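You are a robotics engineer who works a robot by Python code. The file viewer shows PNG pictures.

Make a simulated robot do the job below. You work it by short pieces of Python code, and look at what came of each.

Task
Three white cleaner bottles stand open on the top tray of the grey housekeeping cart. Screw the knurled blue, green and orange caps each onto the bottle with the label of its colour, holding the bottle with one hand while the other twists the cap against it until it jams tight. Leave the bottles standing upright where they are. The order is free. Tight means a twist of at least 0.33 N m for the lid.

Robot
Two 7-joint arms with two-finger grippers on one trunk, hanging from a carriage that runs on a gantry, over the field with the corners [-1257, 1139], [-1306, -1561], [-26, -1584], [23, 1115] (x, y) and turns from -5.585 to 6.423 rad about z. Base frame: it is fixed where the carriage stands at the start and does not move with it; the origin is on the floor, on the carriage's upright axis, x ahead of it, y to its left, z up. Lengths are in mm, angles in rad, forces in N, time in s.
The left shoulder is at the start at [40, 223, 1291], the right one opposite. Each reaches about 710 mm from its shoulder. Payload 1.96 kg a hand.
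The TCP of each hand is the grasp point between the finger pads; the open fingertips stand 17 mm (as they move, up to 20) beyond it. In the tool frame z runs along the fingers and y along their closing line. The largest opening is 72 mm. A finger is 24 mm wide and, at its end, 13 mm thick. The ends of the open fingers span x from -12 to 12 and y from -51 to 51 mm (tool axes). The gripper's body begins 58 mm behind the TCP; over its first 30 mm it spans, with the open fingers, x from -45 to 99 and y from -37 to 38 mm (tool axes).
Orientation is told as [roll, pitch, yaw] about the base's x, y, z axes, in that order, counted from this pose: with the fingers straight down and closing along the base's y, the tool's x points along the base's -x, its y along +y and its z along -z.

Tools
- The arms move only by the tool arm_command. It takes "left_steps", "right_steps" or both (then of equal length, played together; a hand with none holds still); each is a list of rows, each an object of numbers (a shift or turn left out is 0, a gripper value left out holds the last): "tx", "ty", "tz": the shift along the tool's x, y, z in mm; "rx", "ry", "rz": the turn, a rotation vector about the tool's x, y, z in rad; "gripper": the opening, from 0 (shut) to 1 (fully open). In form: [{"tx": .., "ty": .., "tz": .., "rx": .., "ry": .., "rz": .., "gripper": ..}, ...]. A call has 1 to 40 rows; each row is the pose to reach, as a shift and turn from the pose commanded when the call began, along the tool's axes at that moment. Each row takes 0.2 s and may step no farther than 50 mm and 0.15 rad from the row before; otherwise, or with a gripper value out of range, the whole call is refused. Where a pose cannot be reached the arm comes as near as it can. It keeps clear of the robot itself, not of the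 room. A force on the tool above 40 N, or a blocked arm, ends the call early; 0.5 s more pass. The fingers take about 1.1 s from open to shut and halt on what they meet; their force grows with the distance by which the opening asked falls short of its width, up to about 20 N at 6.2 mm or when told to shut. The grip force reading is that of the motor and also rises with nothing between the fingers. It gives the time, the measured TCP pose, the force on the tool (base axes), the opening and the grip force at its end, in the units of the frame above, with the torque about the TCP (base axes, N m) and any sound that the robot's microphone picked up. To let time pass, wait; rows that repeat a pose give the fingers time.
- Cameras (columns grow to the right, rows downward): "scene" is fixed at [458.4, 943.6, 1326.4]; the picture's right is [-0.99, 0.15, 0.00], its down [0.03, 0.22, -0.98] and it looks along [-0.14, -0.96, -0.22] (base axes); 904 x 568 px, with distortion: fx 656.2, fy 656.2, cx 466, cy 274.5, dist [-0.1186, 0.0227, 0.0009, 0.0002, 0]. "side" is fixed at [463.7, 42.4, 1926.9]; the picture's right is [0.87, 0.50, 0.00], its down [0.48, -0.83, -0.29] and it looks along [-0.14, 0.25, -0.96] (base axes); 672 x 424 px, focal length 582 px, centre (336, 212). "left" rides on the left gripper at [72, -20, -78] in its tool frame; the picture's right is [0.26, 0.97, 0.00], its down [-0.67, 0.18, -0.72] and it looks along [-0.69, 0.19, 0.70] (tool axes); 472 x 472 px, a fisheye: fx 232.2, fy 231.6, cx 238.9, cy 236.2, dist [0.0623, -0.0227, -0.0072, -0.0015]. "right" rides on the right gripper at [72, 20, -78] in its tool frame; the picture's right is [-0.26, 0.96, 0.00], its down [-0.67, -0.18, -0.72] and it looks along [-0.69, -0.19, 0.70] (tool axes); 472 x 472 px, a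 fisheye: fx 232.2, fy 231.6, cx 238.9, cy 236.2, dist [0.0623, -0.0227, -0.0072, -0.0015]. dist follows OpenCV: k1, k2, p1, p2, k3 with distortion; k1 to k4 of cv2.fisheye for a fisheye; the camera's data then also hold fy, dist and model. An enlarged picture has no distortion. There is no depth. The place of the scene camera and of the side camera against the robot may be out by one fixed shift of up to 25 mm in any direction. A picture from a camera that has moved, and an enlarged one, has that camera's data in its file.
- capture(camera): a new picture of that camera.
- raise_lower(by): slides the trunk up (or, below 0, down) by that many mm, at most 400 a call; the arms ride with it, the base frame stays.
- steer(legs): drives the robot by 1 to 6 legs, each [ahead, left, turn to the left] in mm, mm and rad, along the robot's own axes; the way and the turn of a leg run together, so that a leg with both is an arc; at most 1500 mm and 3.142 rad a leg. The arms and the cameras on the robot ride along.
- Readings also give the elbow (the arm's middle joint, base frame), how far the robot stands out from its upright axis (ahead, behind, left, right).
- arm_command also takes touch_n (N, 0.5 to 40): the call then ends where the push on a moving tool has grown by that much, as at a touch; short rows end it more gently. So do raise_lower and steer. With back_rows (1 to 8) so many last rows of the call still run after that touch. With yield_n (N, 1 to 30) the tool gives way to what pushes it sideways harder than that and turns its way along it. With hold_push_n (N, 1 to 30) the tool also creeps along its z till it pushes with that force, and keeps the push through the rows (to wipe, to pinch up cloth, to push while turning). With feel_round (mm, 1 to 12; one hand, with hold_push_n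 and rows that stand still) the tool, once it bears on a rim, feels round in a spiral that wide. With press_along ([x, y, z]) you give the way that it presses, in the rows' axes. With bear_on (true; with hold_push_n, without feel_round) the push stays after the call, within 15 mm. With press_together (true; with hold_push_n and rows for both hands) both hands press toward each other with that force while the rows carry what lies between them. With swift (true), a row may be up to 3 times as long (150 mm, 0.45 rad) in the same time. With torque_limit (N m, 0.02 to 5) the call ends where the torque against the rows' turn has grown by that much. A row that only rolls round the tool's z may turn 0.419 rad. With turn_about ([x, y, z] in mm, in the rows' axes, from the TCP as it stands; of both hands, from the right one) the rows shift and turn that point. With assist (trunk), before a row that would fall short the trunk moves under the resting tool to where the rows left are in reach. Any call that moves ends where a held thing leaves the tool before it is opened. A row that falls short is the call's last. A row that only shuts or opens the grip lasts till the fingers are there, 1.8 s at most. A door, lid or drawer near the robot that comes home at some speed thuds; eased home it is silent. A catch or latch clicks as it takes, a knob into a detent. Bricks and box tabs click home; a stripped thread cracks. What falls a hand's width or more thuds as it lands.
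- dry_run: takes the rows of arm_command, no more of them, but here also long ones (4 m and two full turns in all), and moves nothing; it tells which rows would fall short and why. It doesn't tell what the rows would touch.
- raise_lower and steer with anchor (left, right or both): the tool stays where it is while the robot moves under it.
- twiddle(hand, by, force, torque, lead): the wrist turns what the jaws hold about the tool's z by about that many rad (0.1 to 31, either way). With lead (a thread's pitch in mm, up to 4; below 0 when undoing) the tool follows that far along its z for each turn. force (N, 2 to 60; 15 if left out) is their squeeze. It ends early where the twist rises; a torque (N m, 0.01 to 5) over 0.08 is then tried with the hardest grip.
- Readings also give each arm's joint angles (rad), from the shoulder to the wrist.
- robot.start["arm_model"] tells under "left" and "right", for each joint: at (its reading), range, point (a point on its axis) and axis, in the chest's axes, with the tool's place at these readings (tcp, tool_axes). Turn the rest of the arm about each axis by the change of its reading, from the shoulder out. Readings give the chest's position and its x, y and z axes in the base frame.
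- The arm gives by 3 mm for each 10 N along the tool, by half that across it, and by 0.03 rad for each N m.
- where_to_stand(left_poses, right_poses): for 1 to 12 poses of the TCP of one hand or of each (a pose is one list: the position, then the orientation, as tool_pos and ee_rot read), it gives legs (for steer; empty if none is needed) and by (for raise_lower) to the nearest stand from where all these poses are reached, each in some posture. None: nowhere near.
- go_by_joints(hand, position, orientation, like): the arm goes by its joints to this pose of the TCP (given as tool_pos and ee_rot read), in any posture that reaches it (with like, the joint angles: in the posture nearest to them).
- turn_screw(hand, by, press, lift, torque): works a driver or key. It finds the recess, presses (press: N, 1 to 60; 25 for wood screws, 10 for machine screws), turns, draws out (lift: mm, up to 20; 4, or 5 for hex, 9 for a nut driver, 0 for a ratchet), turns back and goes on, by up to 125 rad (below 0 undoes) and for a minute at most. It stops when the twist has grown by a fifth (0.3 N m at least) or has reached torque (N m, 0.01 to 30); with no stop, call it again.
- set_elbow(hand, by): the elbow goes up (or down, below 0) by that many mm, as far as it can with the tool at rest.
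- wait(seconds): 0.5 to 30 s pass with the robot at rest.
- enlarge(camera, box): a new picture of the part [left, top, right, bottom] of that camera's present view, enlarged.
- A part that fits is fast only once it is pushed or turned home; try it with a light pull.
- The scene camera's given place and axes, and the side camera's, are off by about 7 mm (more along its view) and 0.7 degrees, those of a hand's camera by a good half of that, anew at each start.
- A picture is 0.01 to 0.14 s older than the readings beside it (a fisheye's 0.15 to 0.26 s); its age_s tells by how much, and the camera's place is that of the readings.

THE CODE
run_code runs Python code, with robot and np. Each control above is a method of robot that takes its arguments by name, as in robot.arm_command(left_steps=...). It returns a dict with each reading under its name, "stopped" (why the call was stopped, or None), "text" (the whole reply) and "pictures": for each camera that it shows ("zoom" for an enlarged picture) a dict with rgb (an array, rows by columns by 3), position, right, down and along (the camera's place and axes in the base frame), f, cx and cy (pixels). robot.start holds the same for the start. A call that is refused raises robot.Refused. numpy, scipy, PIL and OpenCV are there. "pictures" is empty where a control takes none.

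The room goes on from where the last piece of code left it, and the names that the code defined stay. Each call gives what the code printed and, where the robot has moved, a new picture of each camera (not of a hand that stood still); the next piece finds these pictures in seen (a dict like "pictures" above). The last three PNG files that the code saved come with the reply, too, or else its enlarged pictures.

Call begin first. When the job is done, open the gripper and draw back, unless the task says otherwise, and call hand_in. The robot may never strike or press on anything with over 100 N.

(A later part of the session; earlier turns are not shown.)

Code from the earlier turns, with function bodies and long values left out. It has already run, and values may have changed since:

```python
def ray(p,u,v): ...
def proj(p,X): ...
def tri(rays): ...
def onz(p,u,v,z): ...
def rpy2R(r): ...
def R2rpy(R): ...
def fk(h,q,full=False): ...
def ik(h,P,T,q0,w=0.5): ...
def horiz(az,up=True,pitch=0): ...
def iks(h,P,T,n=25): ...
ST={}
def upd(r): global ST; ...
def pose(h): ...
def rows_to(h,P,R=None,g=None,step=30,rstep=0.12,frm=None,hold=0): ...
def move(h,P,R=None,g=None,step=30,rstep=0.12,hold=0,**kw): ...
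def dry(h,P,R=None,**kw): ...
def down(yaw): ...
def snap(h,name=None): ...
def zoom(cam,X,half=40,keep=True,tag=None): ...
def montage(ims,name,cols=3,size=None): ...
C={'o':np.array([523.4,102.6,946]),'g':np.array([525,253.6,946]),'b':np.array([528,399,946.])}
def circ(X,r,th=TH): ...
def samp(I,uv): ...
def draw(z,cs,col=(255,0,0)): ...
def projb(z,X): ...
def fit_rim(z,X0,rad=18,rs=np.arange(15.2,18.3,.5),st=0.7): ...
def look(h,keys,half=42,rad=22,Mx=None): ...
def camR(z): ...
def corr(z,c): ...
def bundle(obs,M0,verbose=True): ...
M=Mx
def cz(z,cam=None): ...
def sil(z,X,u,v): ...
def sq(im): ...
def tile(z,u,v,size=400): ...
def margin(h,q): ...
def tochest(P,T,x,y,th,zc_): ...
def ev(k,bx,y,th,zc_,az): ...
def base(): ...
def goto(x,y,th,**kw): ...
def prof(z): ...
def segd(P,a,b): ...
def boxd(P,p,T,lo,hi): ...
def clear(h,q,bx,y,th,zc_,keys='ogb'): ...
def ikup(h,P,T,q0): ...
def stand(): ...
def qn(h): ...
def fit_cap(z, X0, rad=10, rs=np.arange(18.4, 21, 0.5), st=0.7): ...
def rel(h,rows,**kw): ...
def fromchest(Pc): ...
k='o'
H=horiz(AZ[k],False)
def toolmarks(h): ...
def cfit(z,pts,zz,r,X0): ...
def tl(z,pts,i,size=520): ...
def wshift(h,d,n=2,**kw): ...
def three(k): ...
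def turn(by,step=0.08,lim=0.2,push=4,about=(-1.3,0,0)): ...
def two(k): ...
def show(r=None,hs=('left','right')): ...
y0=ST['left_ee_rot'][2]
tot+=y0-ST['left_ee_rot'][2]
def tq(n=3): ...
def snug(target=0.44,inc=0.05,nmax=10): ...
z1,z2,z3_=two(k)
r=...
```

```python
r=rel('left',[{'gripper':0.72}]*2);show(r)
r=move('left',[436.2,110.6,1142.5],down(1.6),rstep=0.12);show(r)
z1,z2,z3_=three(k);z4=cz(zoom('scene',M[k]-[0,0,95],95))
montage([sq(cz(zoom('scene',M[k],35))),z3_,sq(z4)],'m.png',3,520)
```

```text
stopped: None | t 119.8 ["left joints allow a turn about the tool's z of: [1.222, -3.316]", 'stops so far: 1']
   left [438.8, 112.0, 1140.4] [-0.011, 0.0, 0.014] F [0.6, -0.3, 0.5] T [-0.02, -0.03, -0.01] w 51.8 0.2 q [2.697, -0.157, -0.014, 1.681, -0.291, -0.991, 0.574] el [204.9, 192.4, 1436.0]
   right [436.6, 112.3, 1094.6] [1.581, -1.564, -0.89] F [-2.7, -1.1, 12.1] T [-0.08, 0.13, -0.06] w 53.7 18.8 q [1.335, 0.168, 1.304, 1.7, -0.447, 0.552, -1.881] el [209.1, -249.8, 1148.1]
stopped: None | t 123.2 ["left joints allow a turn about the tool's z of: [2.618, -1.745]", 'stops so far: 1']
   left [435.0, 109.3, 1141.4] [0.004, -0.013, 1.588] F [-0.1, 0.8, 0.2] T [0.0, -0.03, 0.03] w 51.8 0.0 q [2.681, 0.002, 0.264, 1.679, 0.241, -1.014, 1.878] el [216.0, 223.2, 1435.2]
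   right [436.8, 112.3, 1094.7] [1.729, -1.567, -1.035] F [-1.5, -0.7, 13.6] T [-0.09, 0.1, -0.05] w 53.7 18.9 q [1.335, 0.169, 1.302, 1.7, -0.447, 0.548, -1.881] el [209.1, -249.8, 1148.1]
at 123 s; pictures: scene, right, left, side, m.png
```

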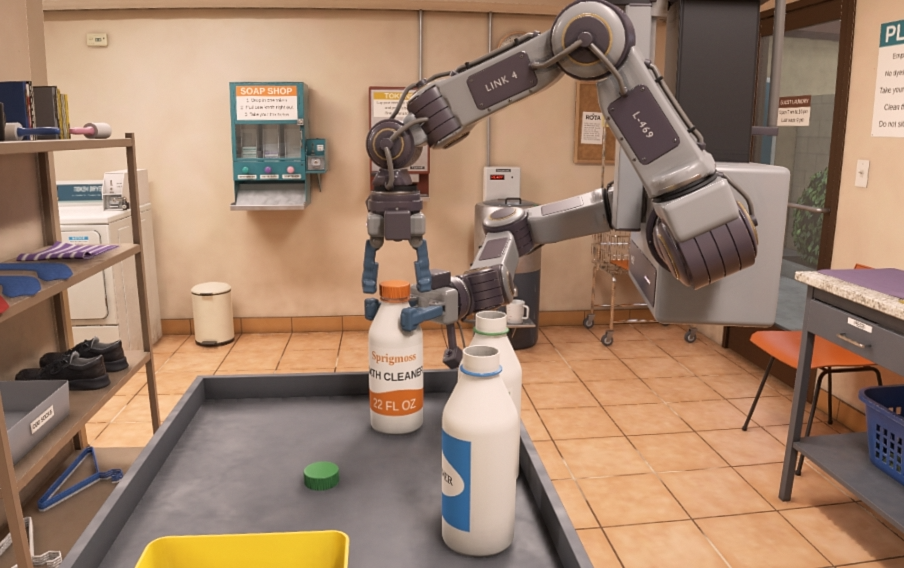

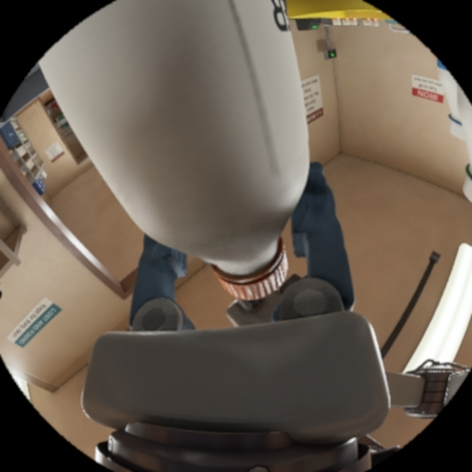

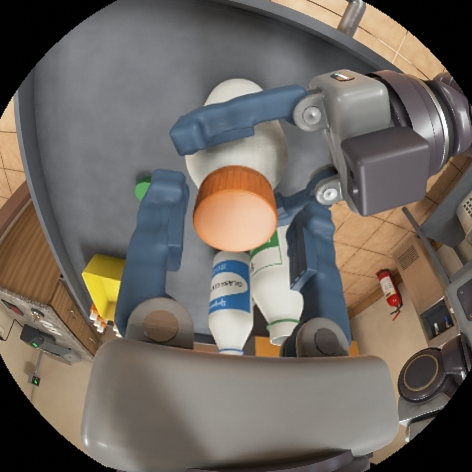

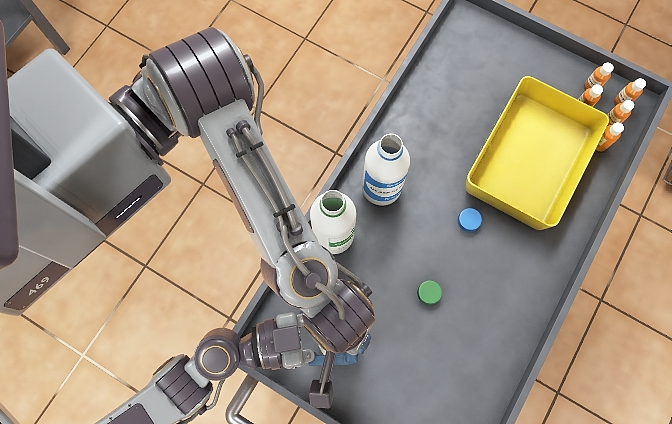

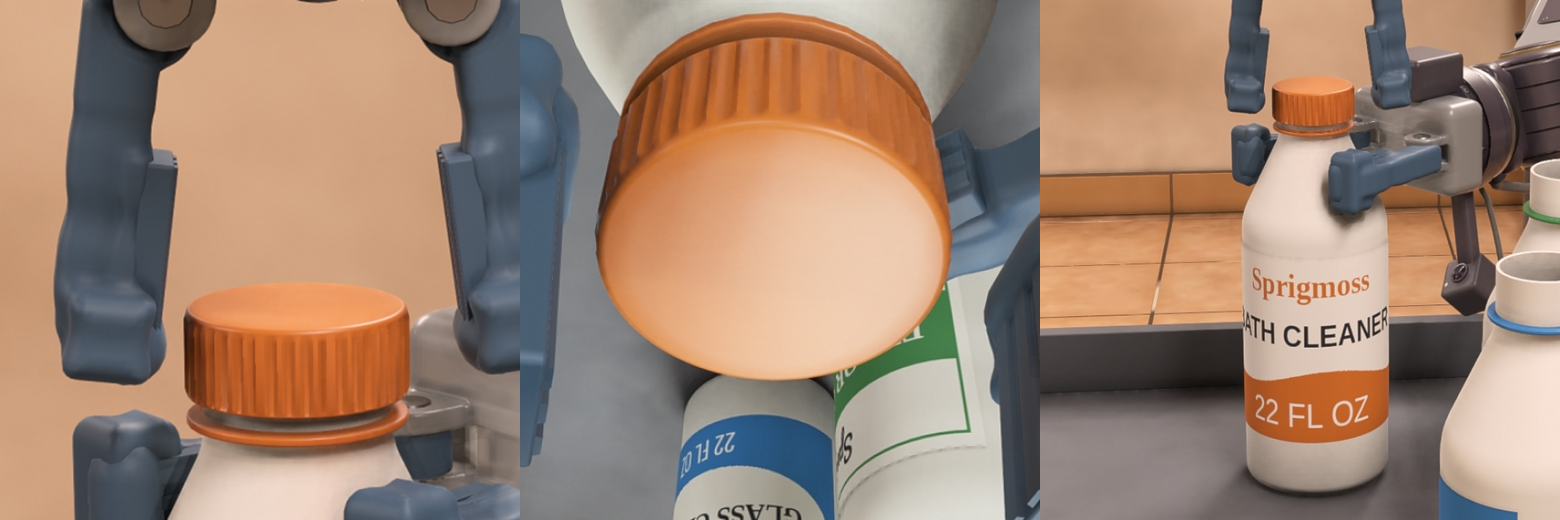

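```python
r=move('left',[437.3,110.4,1141.8],down(1.588),hold=1);show(r,['left'])
r=rel('left',[{'gripper':0.6},{'gripper':0.0},{'gripper':0.0}]);show(r)
snug(target=0.45,inc=0.06,nmax=8)
z1,z2,z3_=two(k)
montage([sq(z1),z2,sq(z3_)],'m.png',3,520)
```

```text
stopped: None | t 123.9 ["left joints allow a turn about the tool's z of: [2.793, -1.745]", 'stops so far: 1']
   left [437.3, 111.4, 1142.4] [-0.006, 0.0, 1.586] F [0.3, 0.6, 0.0] T [0.02, 0.0, 0.02] w 51.8 0.0 q [2.681, 0.01, 0.26, 1.681, 0.237, -1.0, 1.874] el [217.5, 222.5, 1437.5]
stopped: None | t 125.3 ["left joints allow a turn about the tool's z of: [2.793, -1.745]", 'stops so far: 1']
   left [437.6, 111.6, 1142.7] [-0.006, 0.0, 1.586] F [2.6, -0.3, 0.1] T [0.03, 0.03, -0.02] w 39.6 19.7 q [2.683, 0.01, 0.26, 1.681, 0.237, -1.0, 1.874] el [217.6, 222.3, 1437.2]
   right [437.8, 112.4, 1096.4] [1.904, -1.562, -1.209] F [-2.1, -1.5, 14.8] T [-0.09, 0.07, -0.01] w 53.7 18.0 q [1.333, 0.169, 1.302, 1.7, -0.45, 0.546, -1.883] el [209.1, -249.8, 1148.1]
0 yaw 1.568 z 1142.4 T -0.2 (-0.2, 0.215) F [0.6, 0.9, -0.1] w 39.6 53.7 ["left joints allow a turn about the tool's z of: [2.793, -1.745]", 'stopped in row 3 (left hand): the torque grew by the amount asked; the commanded pose is now the measured one']
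at 127 s; pictures: scene, right, left, side, m.png
```

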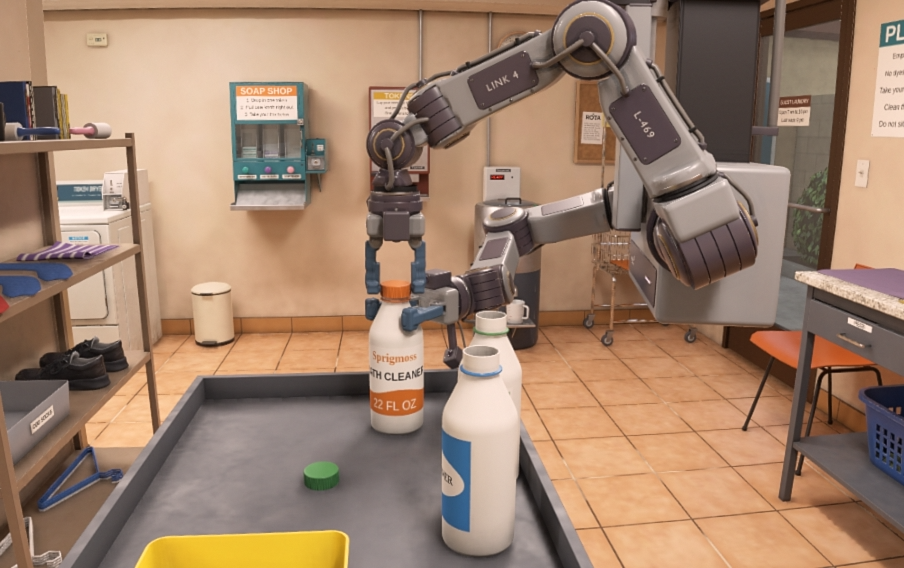

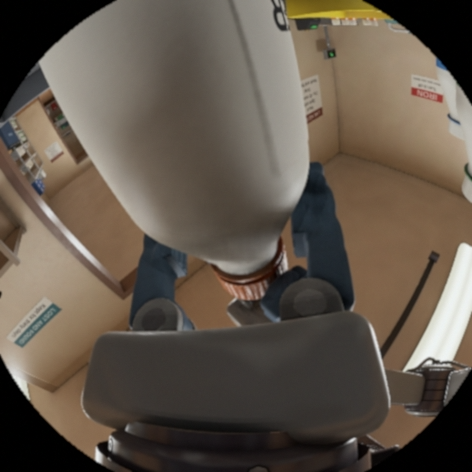

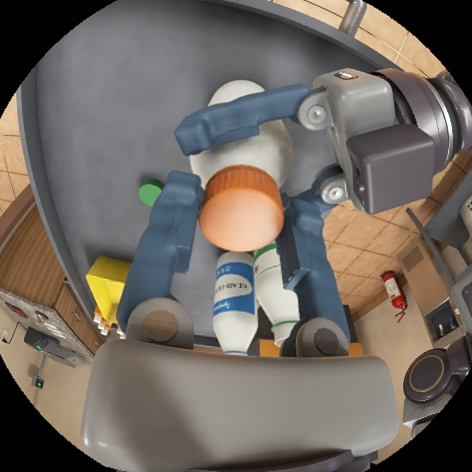

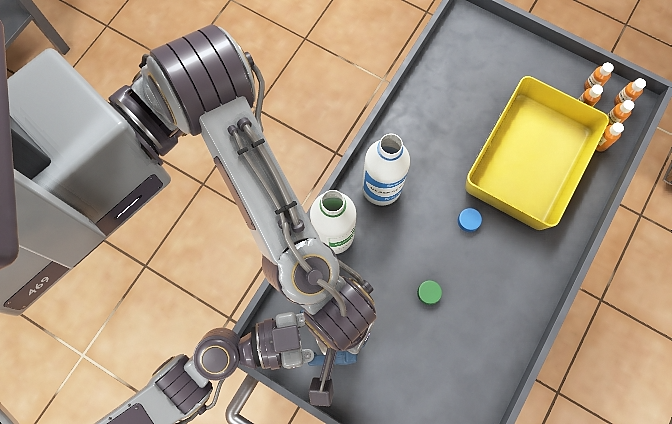

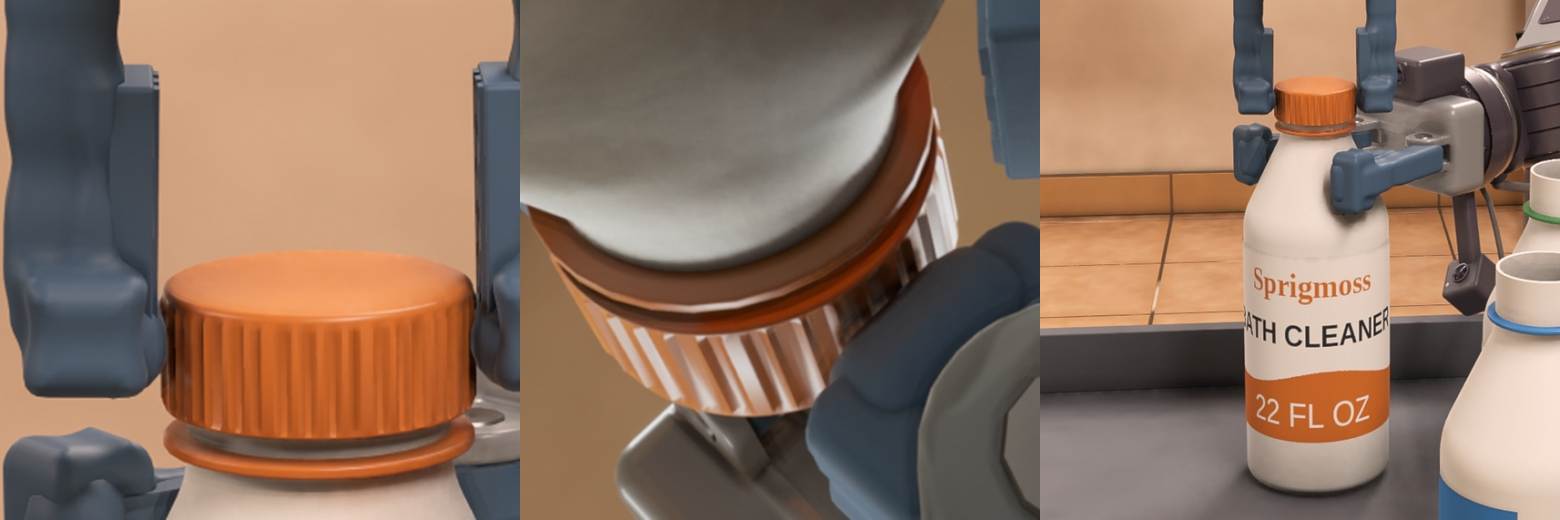

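```python
def extra(r): return [l for l in r['text'].split('\n') if not l.startswith(('time_s','left_','right_','trunk travel','robot x','stands out','chest ','stops so','left joints allow','right joints allow'))]
def snug(target=0.45,inc=0.025,nmax=10):
    for i in range(nmax):
        r=rel('left',[{'rz':inc},{'rz':inc}],torque_limit=0.7)
        t0=ST['left_torque'][2];t=tq(2);ex=extra(r)
        print(i,'yaw',ST['left_ee_rot'][2],'z',ST['left_tool_pos'][2],'T',t0,t,'F',ST['left_ft_force'],ST['right_ft_force'],'w',ST['left_gripper_width'],ST['right_gripper_width'],'j2',ST['left_joint angles'][1],ex)
        if t[0]>=target or r['stopped'] or ex: break
snug(nmax=9)
z1,z2,z3_=two(k)
montage([sq(z1),z2,sq(z3_)],'m.png',3,520)
```

```text
0 yaw 1.553 z 1142.4 T 0.1 (0.11, -0.07) F [0.0, 0.5, 2.9] [0.8, -0.6, -0.7] w 39.6 53.7 j2 0.009 []
1 yaw 1.535 z 1142.4 T 0.25 (0.255, -0.22) F [0.2, 3.1, -0.2] [0.6, -2.1, 1.7] w 39.6 53.7 j2 0.005 []
2 yaw 1.51 z 1142.4 T 0.27 (0.29, -0.27) F [1.2, 0.9, -0.1] [-1.6, -2.6, 3.3] w 39.6 52.9 j2 0.003 []
3 yaw 1.485 z 1142.4 T 0.31 (0.25, -0.26) F [0.7, 2.3, 0.1] [-1.7, -0.7, 5.7] w 39.6 51.8 j2 0.0 []
4 yaw 1.462 z 1142.8 T 0.41 (0.395, -0.335) F [-0.7, 0.9, 0.0] [-1.0, -0.1, 5.6] w 39.0 51.5 j2 -0.002 []
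5 yaw 1.438 z 1142.9 T 0.38 (0.355, -0.365) F [2.2, 0.3, -0.2] [-2.0, -0.1, 5.2] w 39.0 51.5 j2 -0.003 []
6 yaw 1.414 z 1142.1 T 0.36 (0.32, -0.33) F [3.0, 0.8, -0.3] [-2.4, -1.2, 6.0] w 39.0 51.5 j2 -0.005 []
7 yaw 1.385 z 1142.0 T 0.34 (0.325, -0.33) F [1.1, 2.2, 0.2] [-1.7, -0.1, 6.5] w 38.8 51.5 j2 -0.01 []
8 yaw 1.361 z 1142.0 T 0.39 (0.37, -0.37) F [1.7, 0.9, 0.7] [-1.8, -0.8, 6.4] w 38.8 51.5 j2 -0.01 []
at 142 s; pictures: scene, left, side, m.png
```

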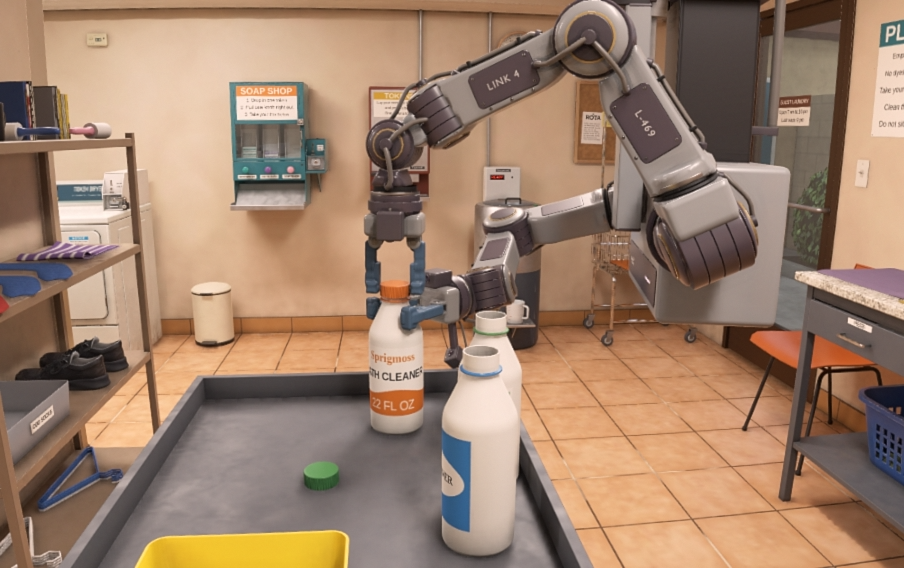

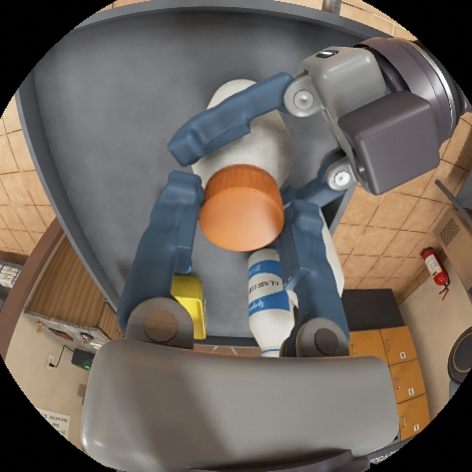

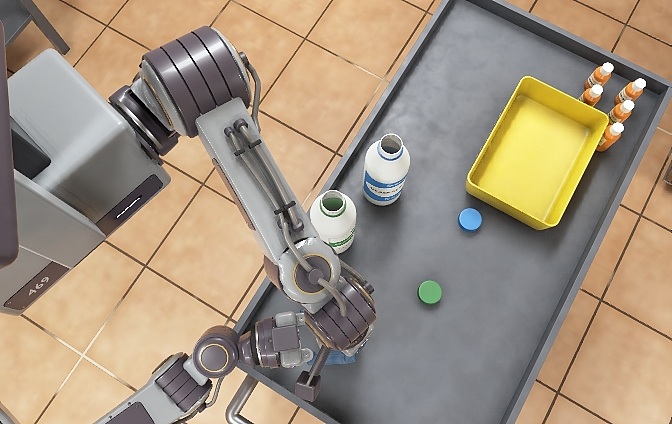

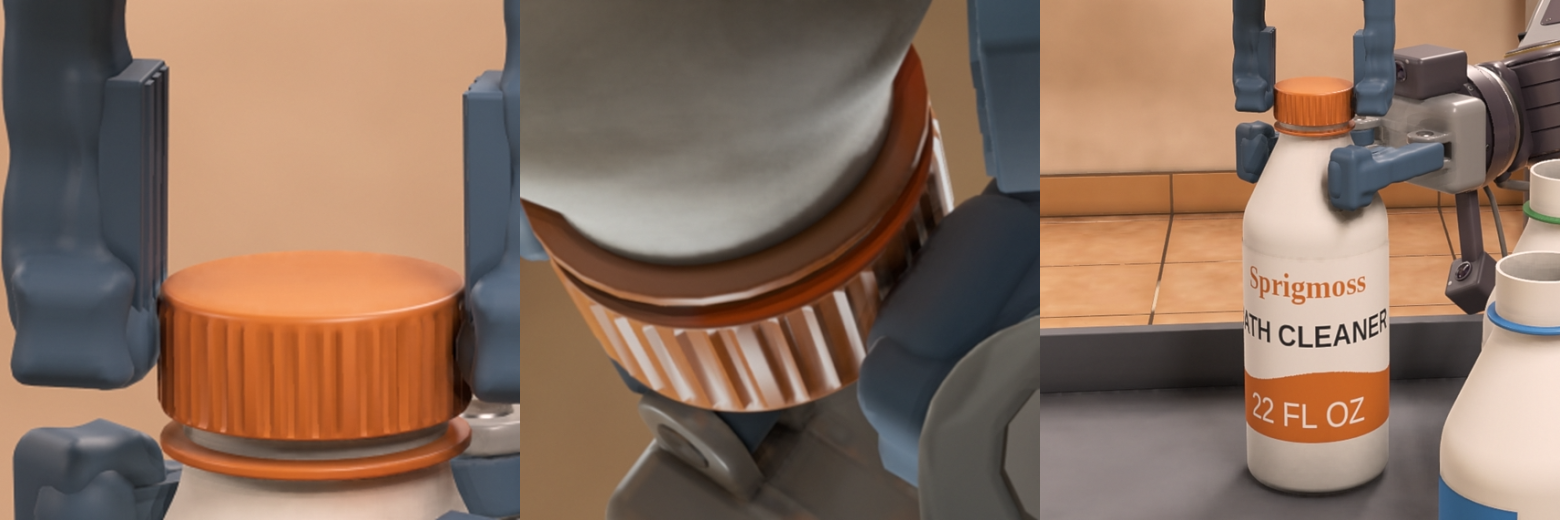

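```python
r=rel('left',[{'gripper':0.72}]*2);show(r)
r=rel('right',[{'gripper':0.8},{'gripper':0.9},{'gripper':0.97},{'gripper':0.97}]);show(r,['right'])
r=move('right',np.r_[M[k][:2],1093]+1.5*H[:,2],H,step=2,hold=1);show(r,['right'])
r=rel('right',[{'gripper':g} for g in (0.9,0.86,0.82,0.78,0.74,0.7,0.6,0.3,0.0,0.0)]);show(r,['right'])
def press(F=17,nmax=10):
    for i in range(nmax):
        r=rel('right',[{'tx':0.5},{'tx':1.0},{'tx':1.0},{'tx':1.0}])
        print('press',ST['right_tool_pos'],ST['right_ft_force'],ST['right_torque'],ST['right_gripper_width'],ST['right_grip_force'],extra(r))
        if ST['right_ft_force'][2]>F or r['stopped'] or extra(r): break
press();show(None)
z1,z2,z3_=three(k);z4=cz(zoom('scene',M[k]-[0,0,95],95))
montage([sq(cz(zoom('scene',M[k],35))),z3_,sq(z4)],'m.png',3,520)
```

```text
stopped: None | t 142.6 ["left joints allow a turn about the tool's z of: [2.618, -1.92]", 'stops so far: 1']
   left [435.5, 111.4, 1142.7] [-0.004, -0.005, 1.351] F [-0.3, 0.5, -1.0] T [0.0, 0.01, 0.0] w 51.4 0.2 q [2.691, -0.012, 0.227, 1.684, 0.173, -1.005, 1.674] el [215.4, 219.0, 1437.0]
   right [436.9, 110.4, 1097.6] [1.854, -1.557, -1.168] F [-0.5, -0.2, 6.5] T [-0.04, 0.11, -0.03] w 51.5 18.4 q [1.335, 0.168, 1.304, 1.705, -0.454, 0.559, -1.881] el [208.3, -248.2, 1144.7]
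stopped: None | t 144.7 ["right joints allow a turn about the tool's z of: [4.014, -2.094]", 'stops so far: 1']
   right [436.5, 112.0, 1097.2] [1.839, -1.558, -1.149] F [0.0, -0.3, -0.4] T [-0.02, -0.04, 0.02] w 70.3 0.1 q [1.337, 0.168, 1.302, 1.705, -0.452, 0.559, -1.88] el [208.3, -248.2, 1144.7]
stopped: None | t 145.6 ["right joints allow a turn about the tool's z of: [4.014, -2.094]", 'stops so far: 1']
   right [437.1, 109.8, 1093.2] [-1.075, -1.567, 1.772] F [0.3, -0.2, -0.7] T [0.03, -0.01, -0.03] w 70.3 0.1 q [1.337, 0.169, 1.288, 1.693, -0.456, 0.543, -1.888] el [208.3, -248.2, 1144.7]
stopped: None | t 148.2 ["right joints allow a turn about the tool's z of: [4.014, -2.094]", 'stops so far: 1']
   right [437.2, 110.2, 1093.6] [-0.108, -1.565, 0.807] F [-1.9, 1.0, 1.8] T [0.04, 0.08, -0.01] w 57.9 18.8 q [1.34, 0.169, 1.29, 1.693, -0.449, 0.539, -1.878] el [211.5, -247.6, 1144.5]
press [437.6, 111.4, 1091.8] [-1.2, 0.8, 6.4] [-0.04, 0.04, -0.03] 57.9 19.1 []
press [437.6, 111.4, 1091.8] [-2.6, 0.6, 6.2] [-0.04, 0.01, 0.01] 57.9 19.2 []
press [438.0, 111.4, 1091.7] [-2.1, 0.7, 8.8] [-0.04, 0.0, 0.0] 57.9 18.9 []
press [437.9, 111.5, 1091.7] [-2.5, 0.3, 11.3] [-0.11, 0.02, 0.04] 57.9 18.8 []
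press [438.1, 111.5, 1091.7] [-2.2, -0.7, 13.3] [-0.17, 0.03, -0.04] 57.9 18.9 []
press [438.3, 110.6, 1091.9] [-2.7, 0.4, 16.4] [-0.2, 0.02, -0.01] 57.9 18.2 []
press [438.3, 110.5, 1091.9] [-1.8, 1.1, 18.1] [-0.21, 0.08, -0.02] 57.9 19.0 []
   left [438.1, 112.1, 1142.6] [-0.004, -0.005, 1.351] F [0.3, 0.1, 1.2] T [0.0, 0.02, 0.0] w 51.4 0.1 q [2.691, -0.012, 0.225, 1.684, 0.173, -1.005, 1.674] el [214.6, 219.6, 1436.8]
   right [438.3, 110.5, 1091.9] [-1.796, -1.563, 2.495] F [-1.8, 1.1, 18.1] T [-0.21, 0.08, -0.02] w 57.9 19.0 q [1.339, 0.168, 1.281, 1.691, -0.464, 0.538, -1.888] el [208.8, -245.4, 1144.3]
at 155 s; pictures: scene, right, left, side, m.png
```

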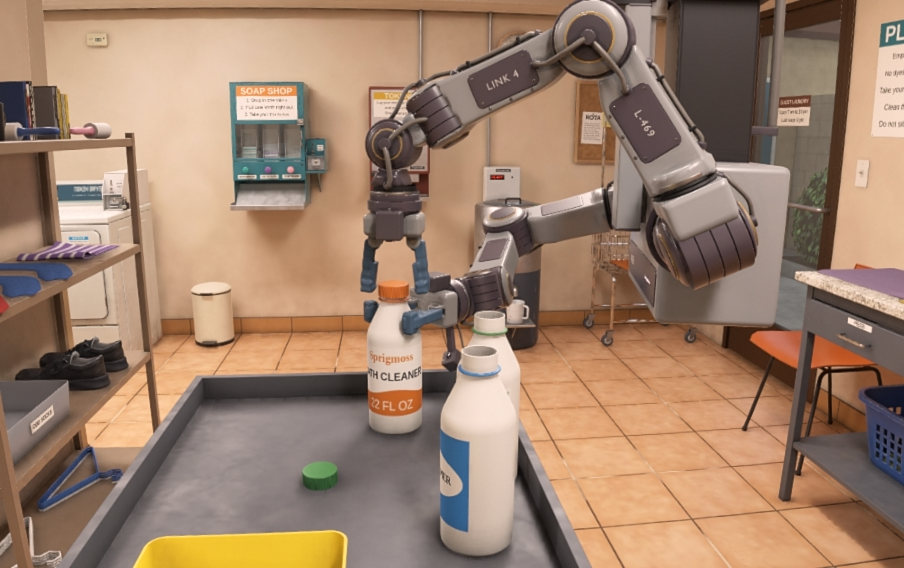

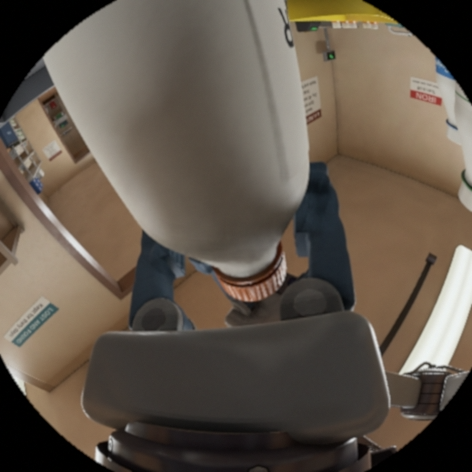

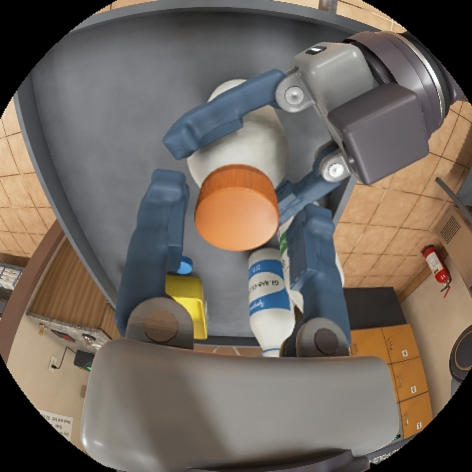

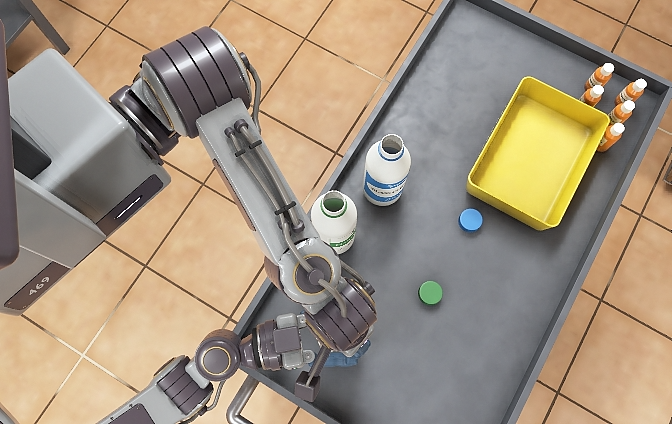

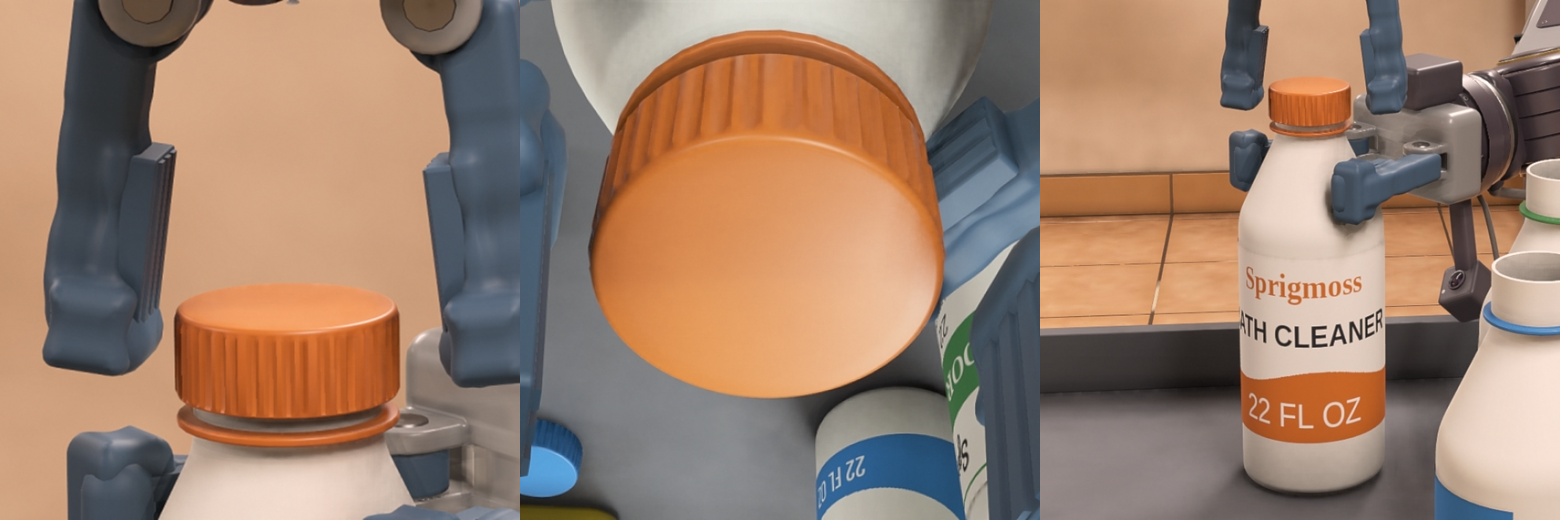

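```python
r=wshift('left',[2.2,0,-1.2],2);show(r,['left'])
r=rel('left',[{'gripper':0.6},{'gripper':0.0},{'gripper':0.0}]);show(r)
snug(target=0.45,nmax=8)
z1,z2,z3_=two(k)
montage([sq(z1),z2,sq(z3_)],'m.png',3,520)
```

```text
stopped: None | t 156.0 ["left joints allow a turn about the tool's z of: [2.618, -1.92]", 'stops so far: 1']
   left [439.8, 109.5, 1141.2] [-0.004, -0.005, 1.351] F [-0.6, 0.5, 0.3] T [0.03, 0.02, 0.01] w 51.4 0.0 q [2.683, -0.014, 0.225, 1.679, 0.173, -1.002, 1.672] el [214.8, 218.5, 1436.7]
stopped: None | t 157.1 ["left joints allow a turn about the tool's z of: [2.618, -1.92]", 'stops so far: 1']
   left [440.3, 109.8, 1141.4] [-0.006, -0.005, 1.351] F [0.9, -0.8, -0.5] T [0.0, 0.06, 0.0] w 38.9 19.6 q [2.683, -0.014, 0.223, 1.679, 0.173, -1.002, 1.67] el [214.8, 218.5, 1436.7]
   right [438.2, 110.6, 1091.9] [-1.947, -1.562, 2.646] F [-1.5, 1.6, 17.8] T [-0.16, 0.0, -0.02] w 57.9 18.4 q [1.339, 0.166, 1.279, 1.691, -0.468, 0.538, -1.89] el [208.8, -245.4, 1144.3]
0 yaw 1.337 z 1142.4 T 0.41 (0.375, -0.24) F [2.8, -2.7, -0.3] [-1.5, 1.9, 18.9] w 38.9 57.9 j2 -0.014 []
1 yaw 1.313 z 1142.4 T 0.41 (0.415, -0.3) F [2.3, 0.9, -0.2] [-2.8, -0.2, 17.9] w 38.9 57.6 j2 -0.017 []
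2 yaw 1.291 z 1142.3 T 0.43 (0.445, -0.315) F [1.5, 0.4, 2.1] [-1.8, 0.6, 18.9] w 38.4 57.2 j2 -0.019 []
3 yaw 1.266 z 1142.4 T 0.46 (0.41, -0.34) F [2.7, 1.7, 1.3] [-2.4, -0.4, 19.3] w 38.4 57.2 j2 -0.021 []
4 yaw 1.245 z 1142.4 T 0.47 (0.47, -0.395) F [3.9, -1.3, -0.2] [-3.5, 0.5, 18.9] w 38.4 57.2 j2 -0.021 []
at 165 s; pictures: scene, right, left, side, m.png
```

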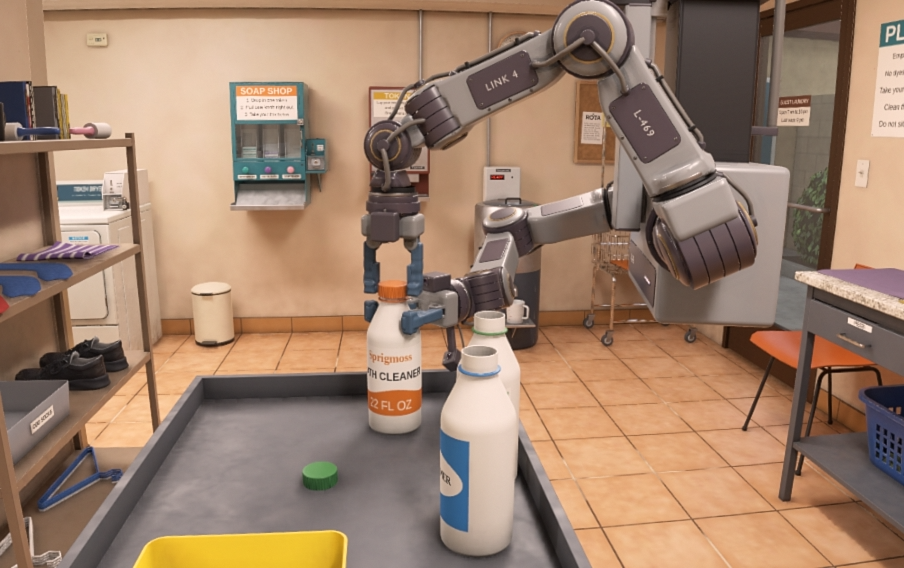

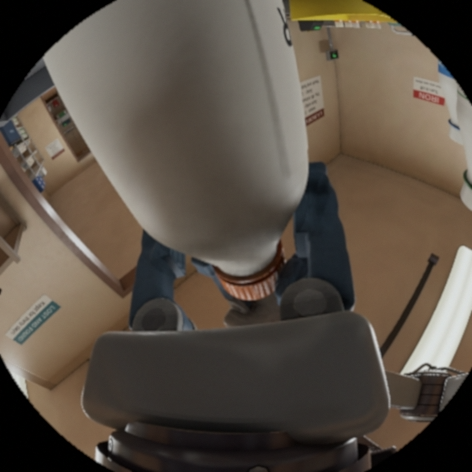

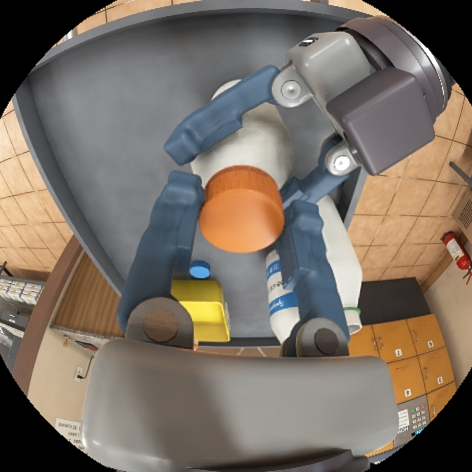

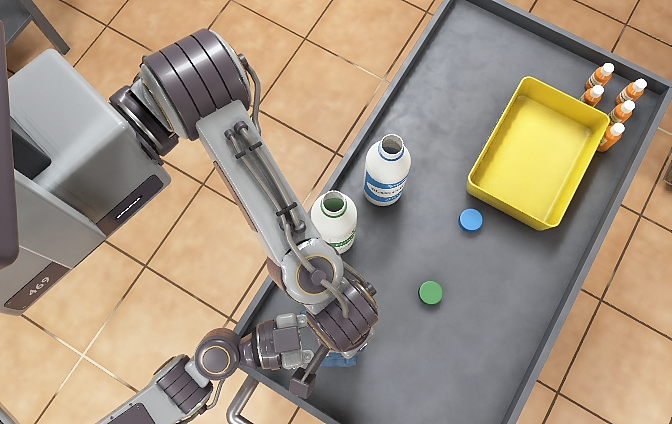

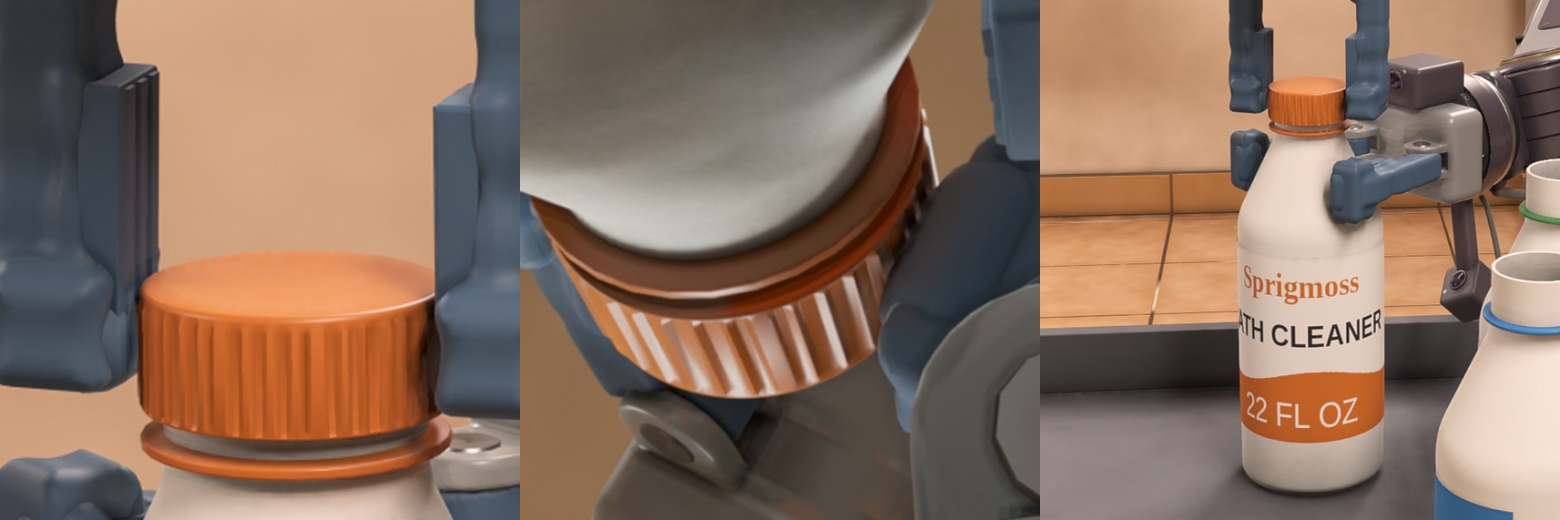

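```python
print(tq(4))
def release(k):
    r=rel('left',[{'gripper':0.78}]*2)
    r=rel('left',[{'tz':-8*i} for i in range(1,9)]);show(r,['left'])
    for i in range(8):
        if ST['right_ft_force'][2]<4: break
        r=rel('right',[{'tx':-1.0},{'tx':-2.0},{'tx':-2.0}]);print('ease',ST['right_tool_pos'],ST['right_ft_force'],extra(r))
    r=rel('right',[{'gripper':g} for g in(0.7,0.8,0.9,1.0,1.0)]);show(r,['right'])
    r=rel('right',[{'tz':-5*i,'tx':-min(i,3)} for i in range(1,16)],touch_n=3);show(r,['right'])
release('o')
z4=cz(zoom('scene',M[k]-[0,0,95],95))
montage([sq(cz(zoom('scene',M[k],25))),sq(z4)],'m.png',3,520)
```

```text
(0.445, -0.392)
stopped: None | t 170.9 ["left joints allow a turn about the tool's z of: [3.491, -2.269]", 'stops so far: 1']
   left [438.0, 110.9, 1205.0] [-0.003, -0.004, 1.227] F [0.7, 1.0, -0.1] T [-0.05, 0.0, 0.02] w 56.7 0.1 q [2.777, -0.026, 0.206, 1.566, 0.148, -1.208, 1.546] el [196.1, 221.8, 1447.8]
ease [437.7, 111.1, 1092.3] [-0.5, -1.7, 14.9] []
ease [437.7, 111.2, 1092.3] [-0.4, -0.7, 9.7] []
ease [437.8, 111.3, 1092.3] [-1.1, -1.0, 3.2] []
stopped: None | t 174.7 ["right joints allow a turn about the tool's z of: [4.014, -2.094]", 'stops so far: 1']
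   right [437.4, 111.2, 1091.7] [-1.234, -1.568, 1.93] F [-0.2, 0.3, -0.6] T [0.01, -0.02, -0.01] w 72.1 0.1 q [1.34, 0.164, 1.279, 1.689, -0.463, 0.541, -1.881] el [213.4, -245.9, 1147.3]
stopped: None | t 178.1 ["right joints allow a turn about the tool's z of: [5.76, -1.571]", 'stops so far: 1']
   right [380.3, 64.2, 1093.9] [-1.123, -1.568, 1.822] F [-0.2, -0.4, -0.6] T [-0.02, 0.02, -0.02] w 72.1 0.1 q [1.351, 0.389, 1.196, 2.035, -0.613, 0.609, -2.049] el [184.4, -300.5, 1149.0]
at 178 s; pictures: scene, right, left, side, m.png
```

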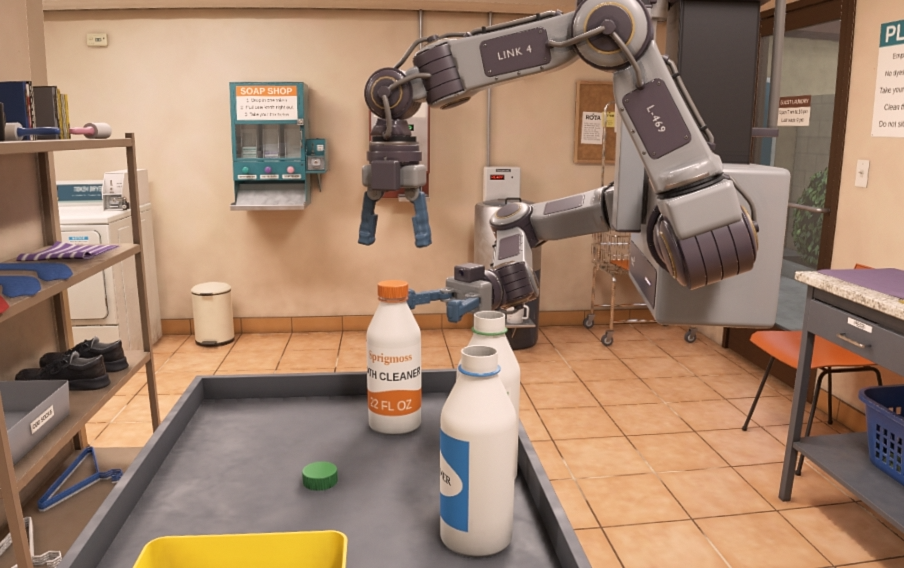

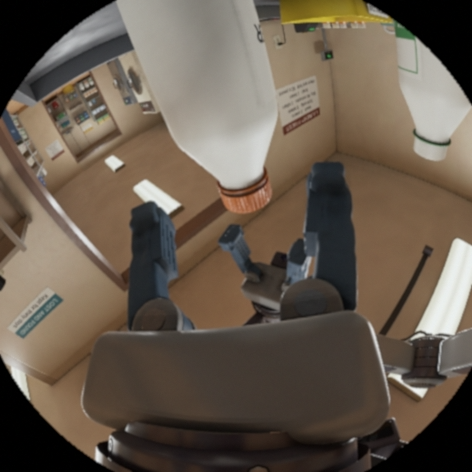

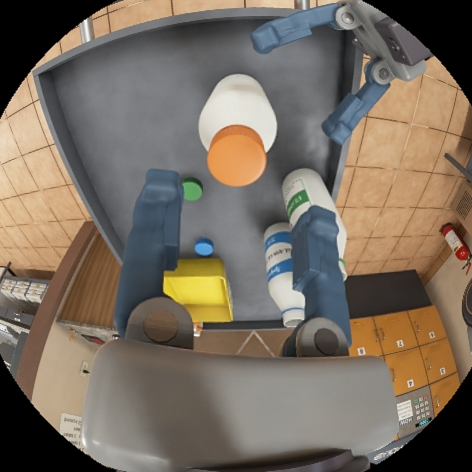

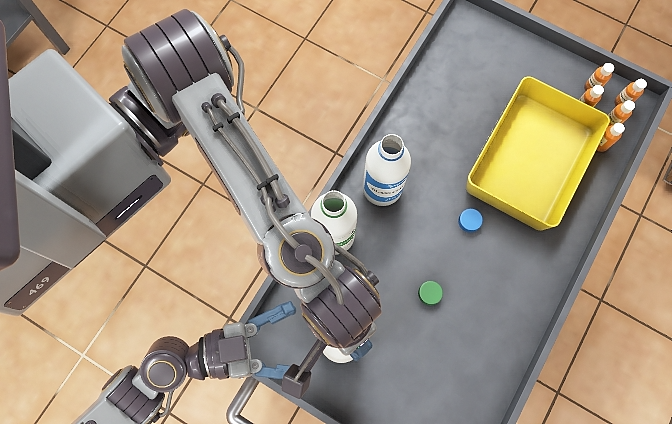

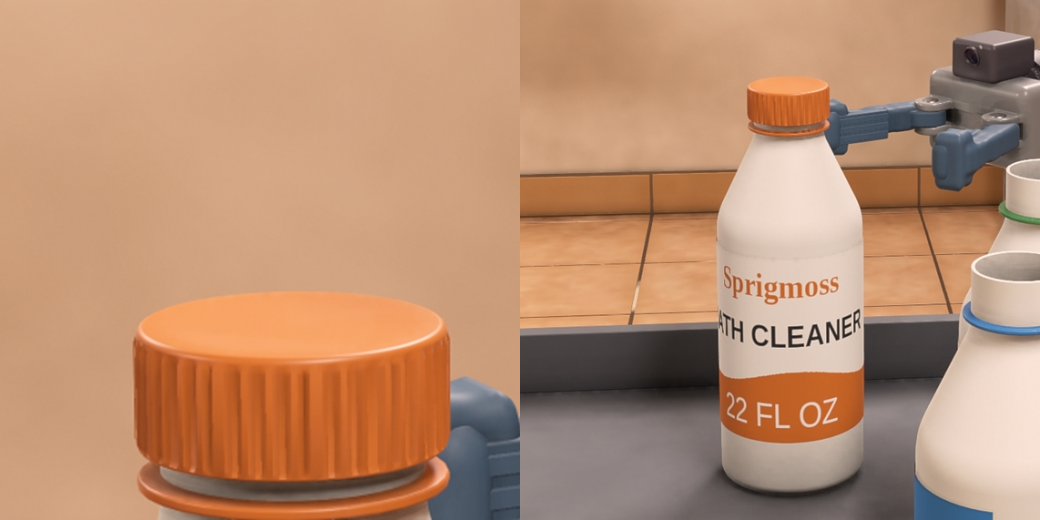

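```python
r=upd(robot.raise_lower(by=185));show(r)
def remeasure(keys):
    for kk in keys:
        z=cz(zoom('side',M[kk],36));X,rr,s=fit_rim(z,M[kk],rad=8);print('neck',kk,X,rr,s)
        if s>1.2: M[kk]=X
        z=cz(zoom('side',C[kk],25));X,rr,s=fit_cap(z,np.r_[C[kk][:2],951.5],rad=6);print('cap',kk,X,rr,s)
r=goto(-100,60,-0.6);show(r)
remeasure('gb');M['o']=M['o']+[3,0,0]
```

```text
stopped: None | t 181.1 ['stops so far: 1']
   left [436.8, 110.0, 1389.2] [-0.001, -0.004, 1.225] F [0.6, 0.0, -0.3] T [-0.01, -0.02, 0.02] w 56.7 0.1 q [2.775, -0.03, 0.197, 1.564, 0.129, -1.208, 1.559] el [196.8, 220.6, 1632.1]
   right [379.4, 61.7, 1278.3] [-1.116, -1.567, 1.814] F [0.1, 0.2, -0.1] T [0.04, 0.0, -0.05] w 72.1 0.2 q [1.34, 0.393, 1.199, 2.035, -0.614, 0.604, -2.058] el [186.0, -300.5, 1329.9]
stopped: None | t 183.3 ['stops so far: 1']
   left [338.1, -41.6, 1389.2] [-0.002, -0.004, 0.888] F [-0.1, -0.6, -0.8] T [-0.01, 0.0, -0.01] w 56.7 0.1 q [2.775, -0.03, 0.197, 1.564, 0.129, -1.21, 1.559] el [145.4, 144.8, 1633.7]
   right [267.8, -67.4, 1279.5] [-1.238, -1.569, 1.597] F [0.3, 0.2, 0.1] T [0.03, 0.0, 0.01] w 72.1 0.1 q [1.342, 0.393, 1.199, 2.037, -0.613, 0.606, -2.056] el [-36.5, -346.1, 1333.1]
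neck g [ 338.494  264.178 1134.301] 16.43 1.35
cap g [532.178 256.536 951.5  ] 19.63 0.8
neck b [ 369.725  384.33  1134.301] 16.38 1.45
cap b [535.148 406.423 951.5  ] 19.71 0.9
at 183 s; pictures: scene, right, left, side, 390_zoom.png, 392_zoom.png, 394_zoom.png
```

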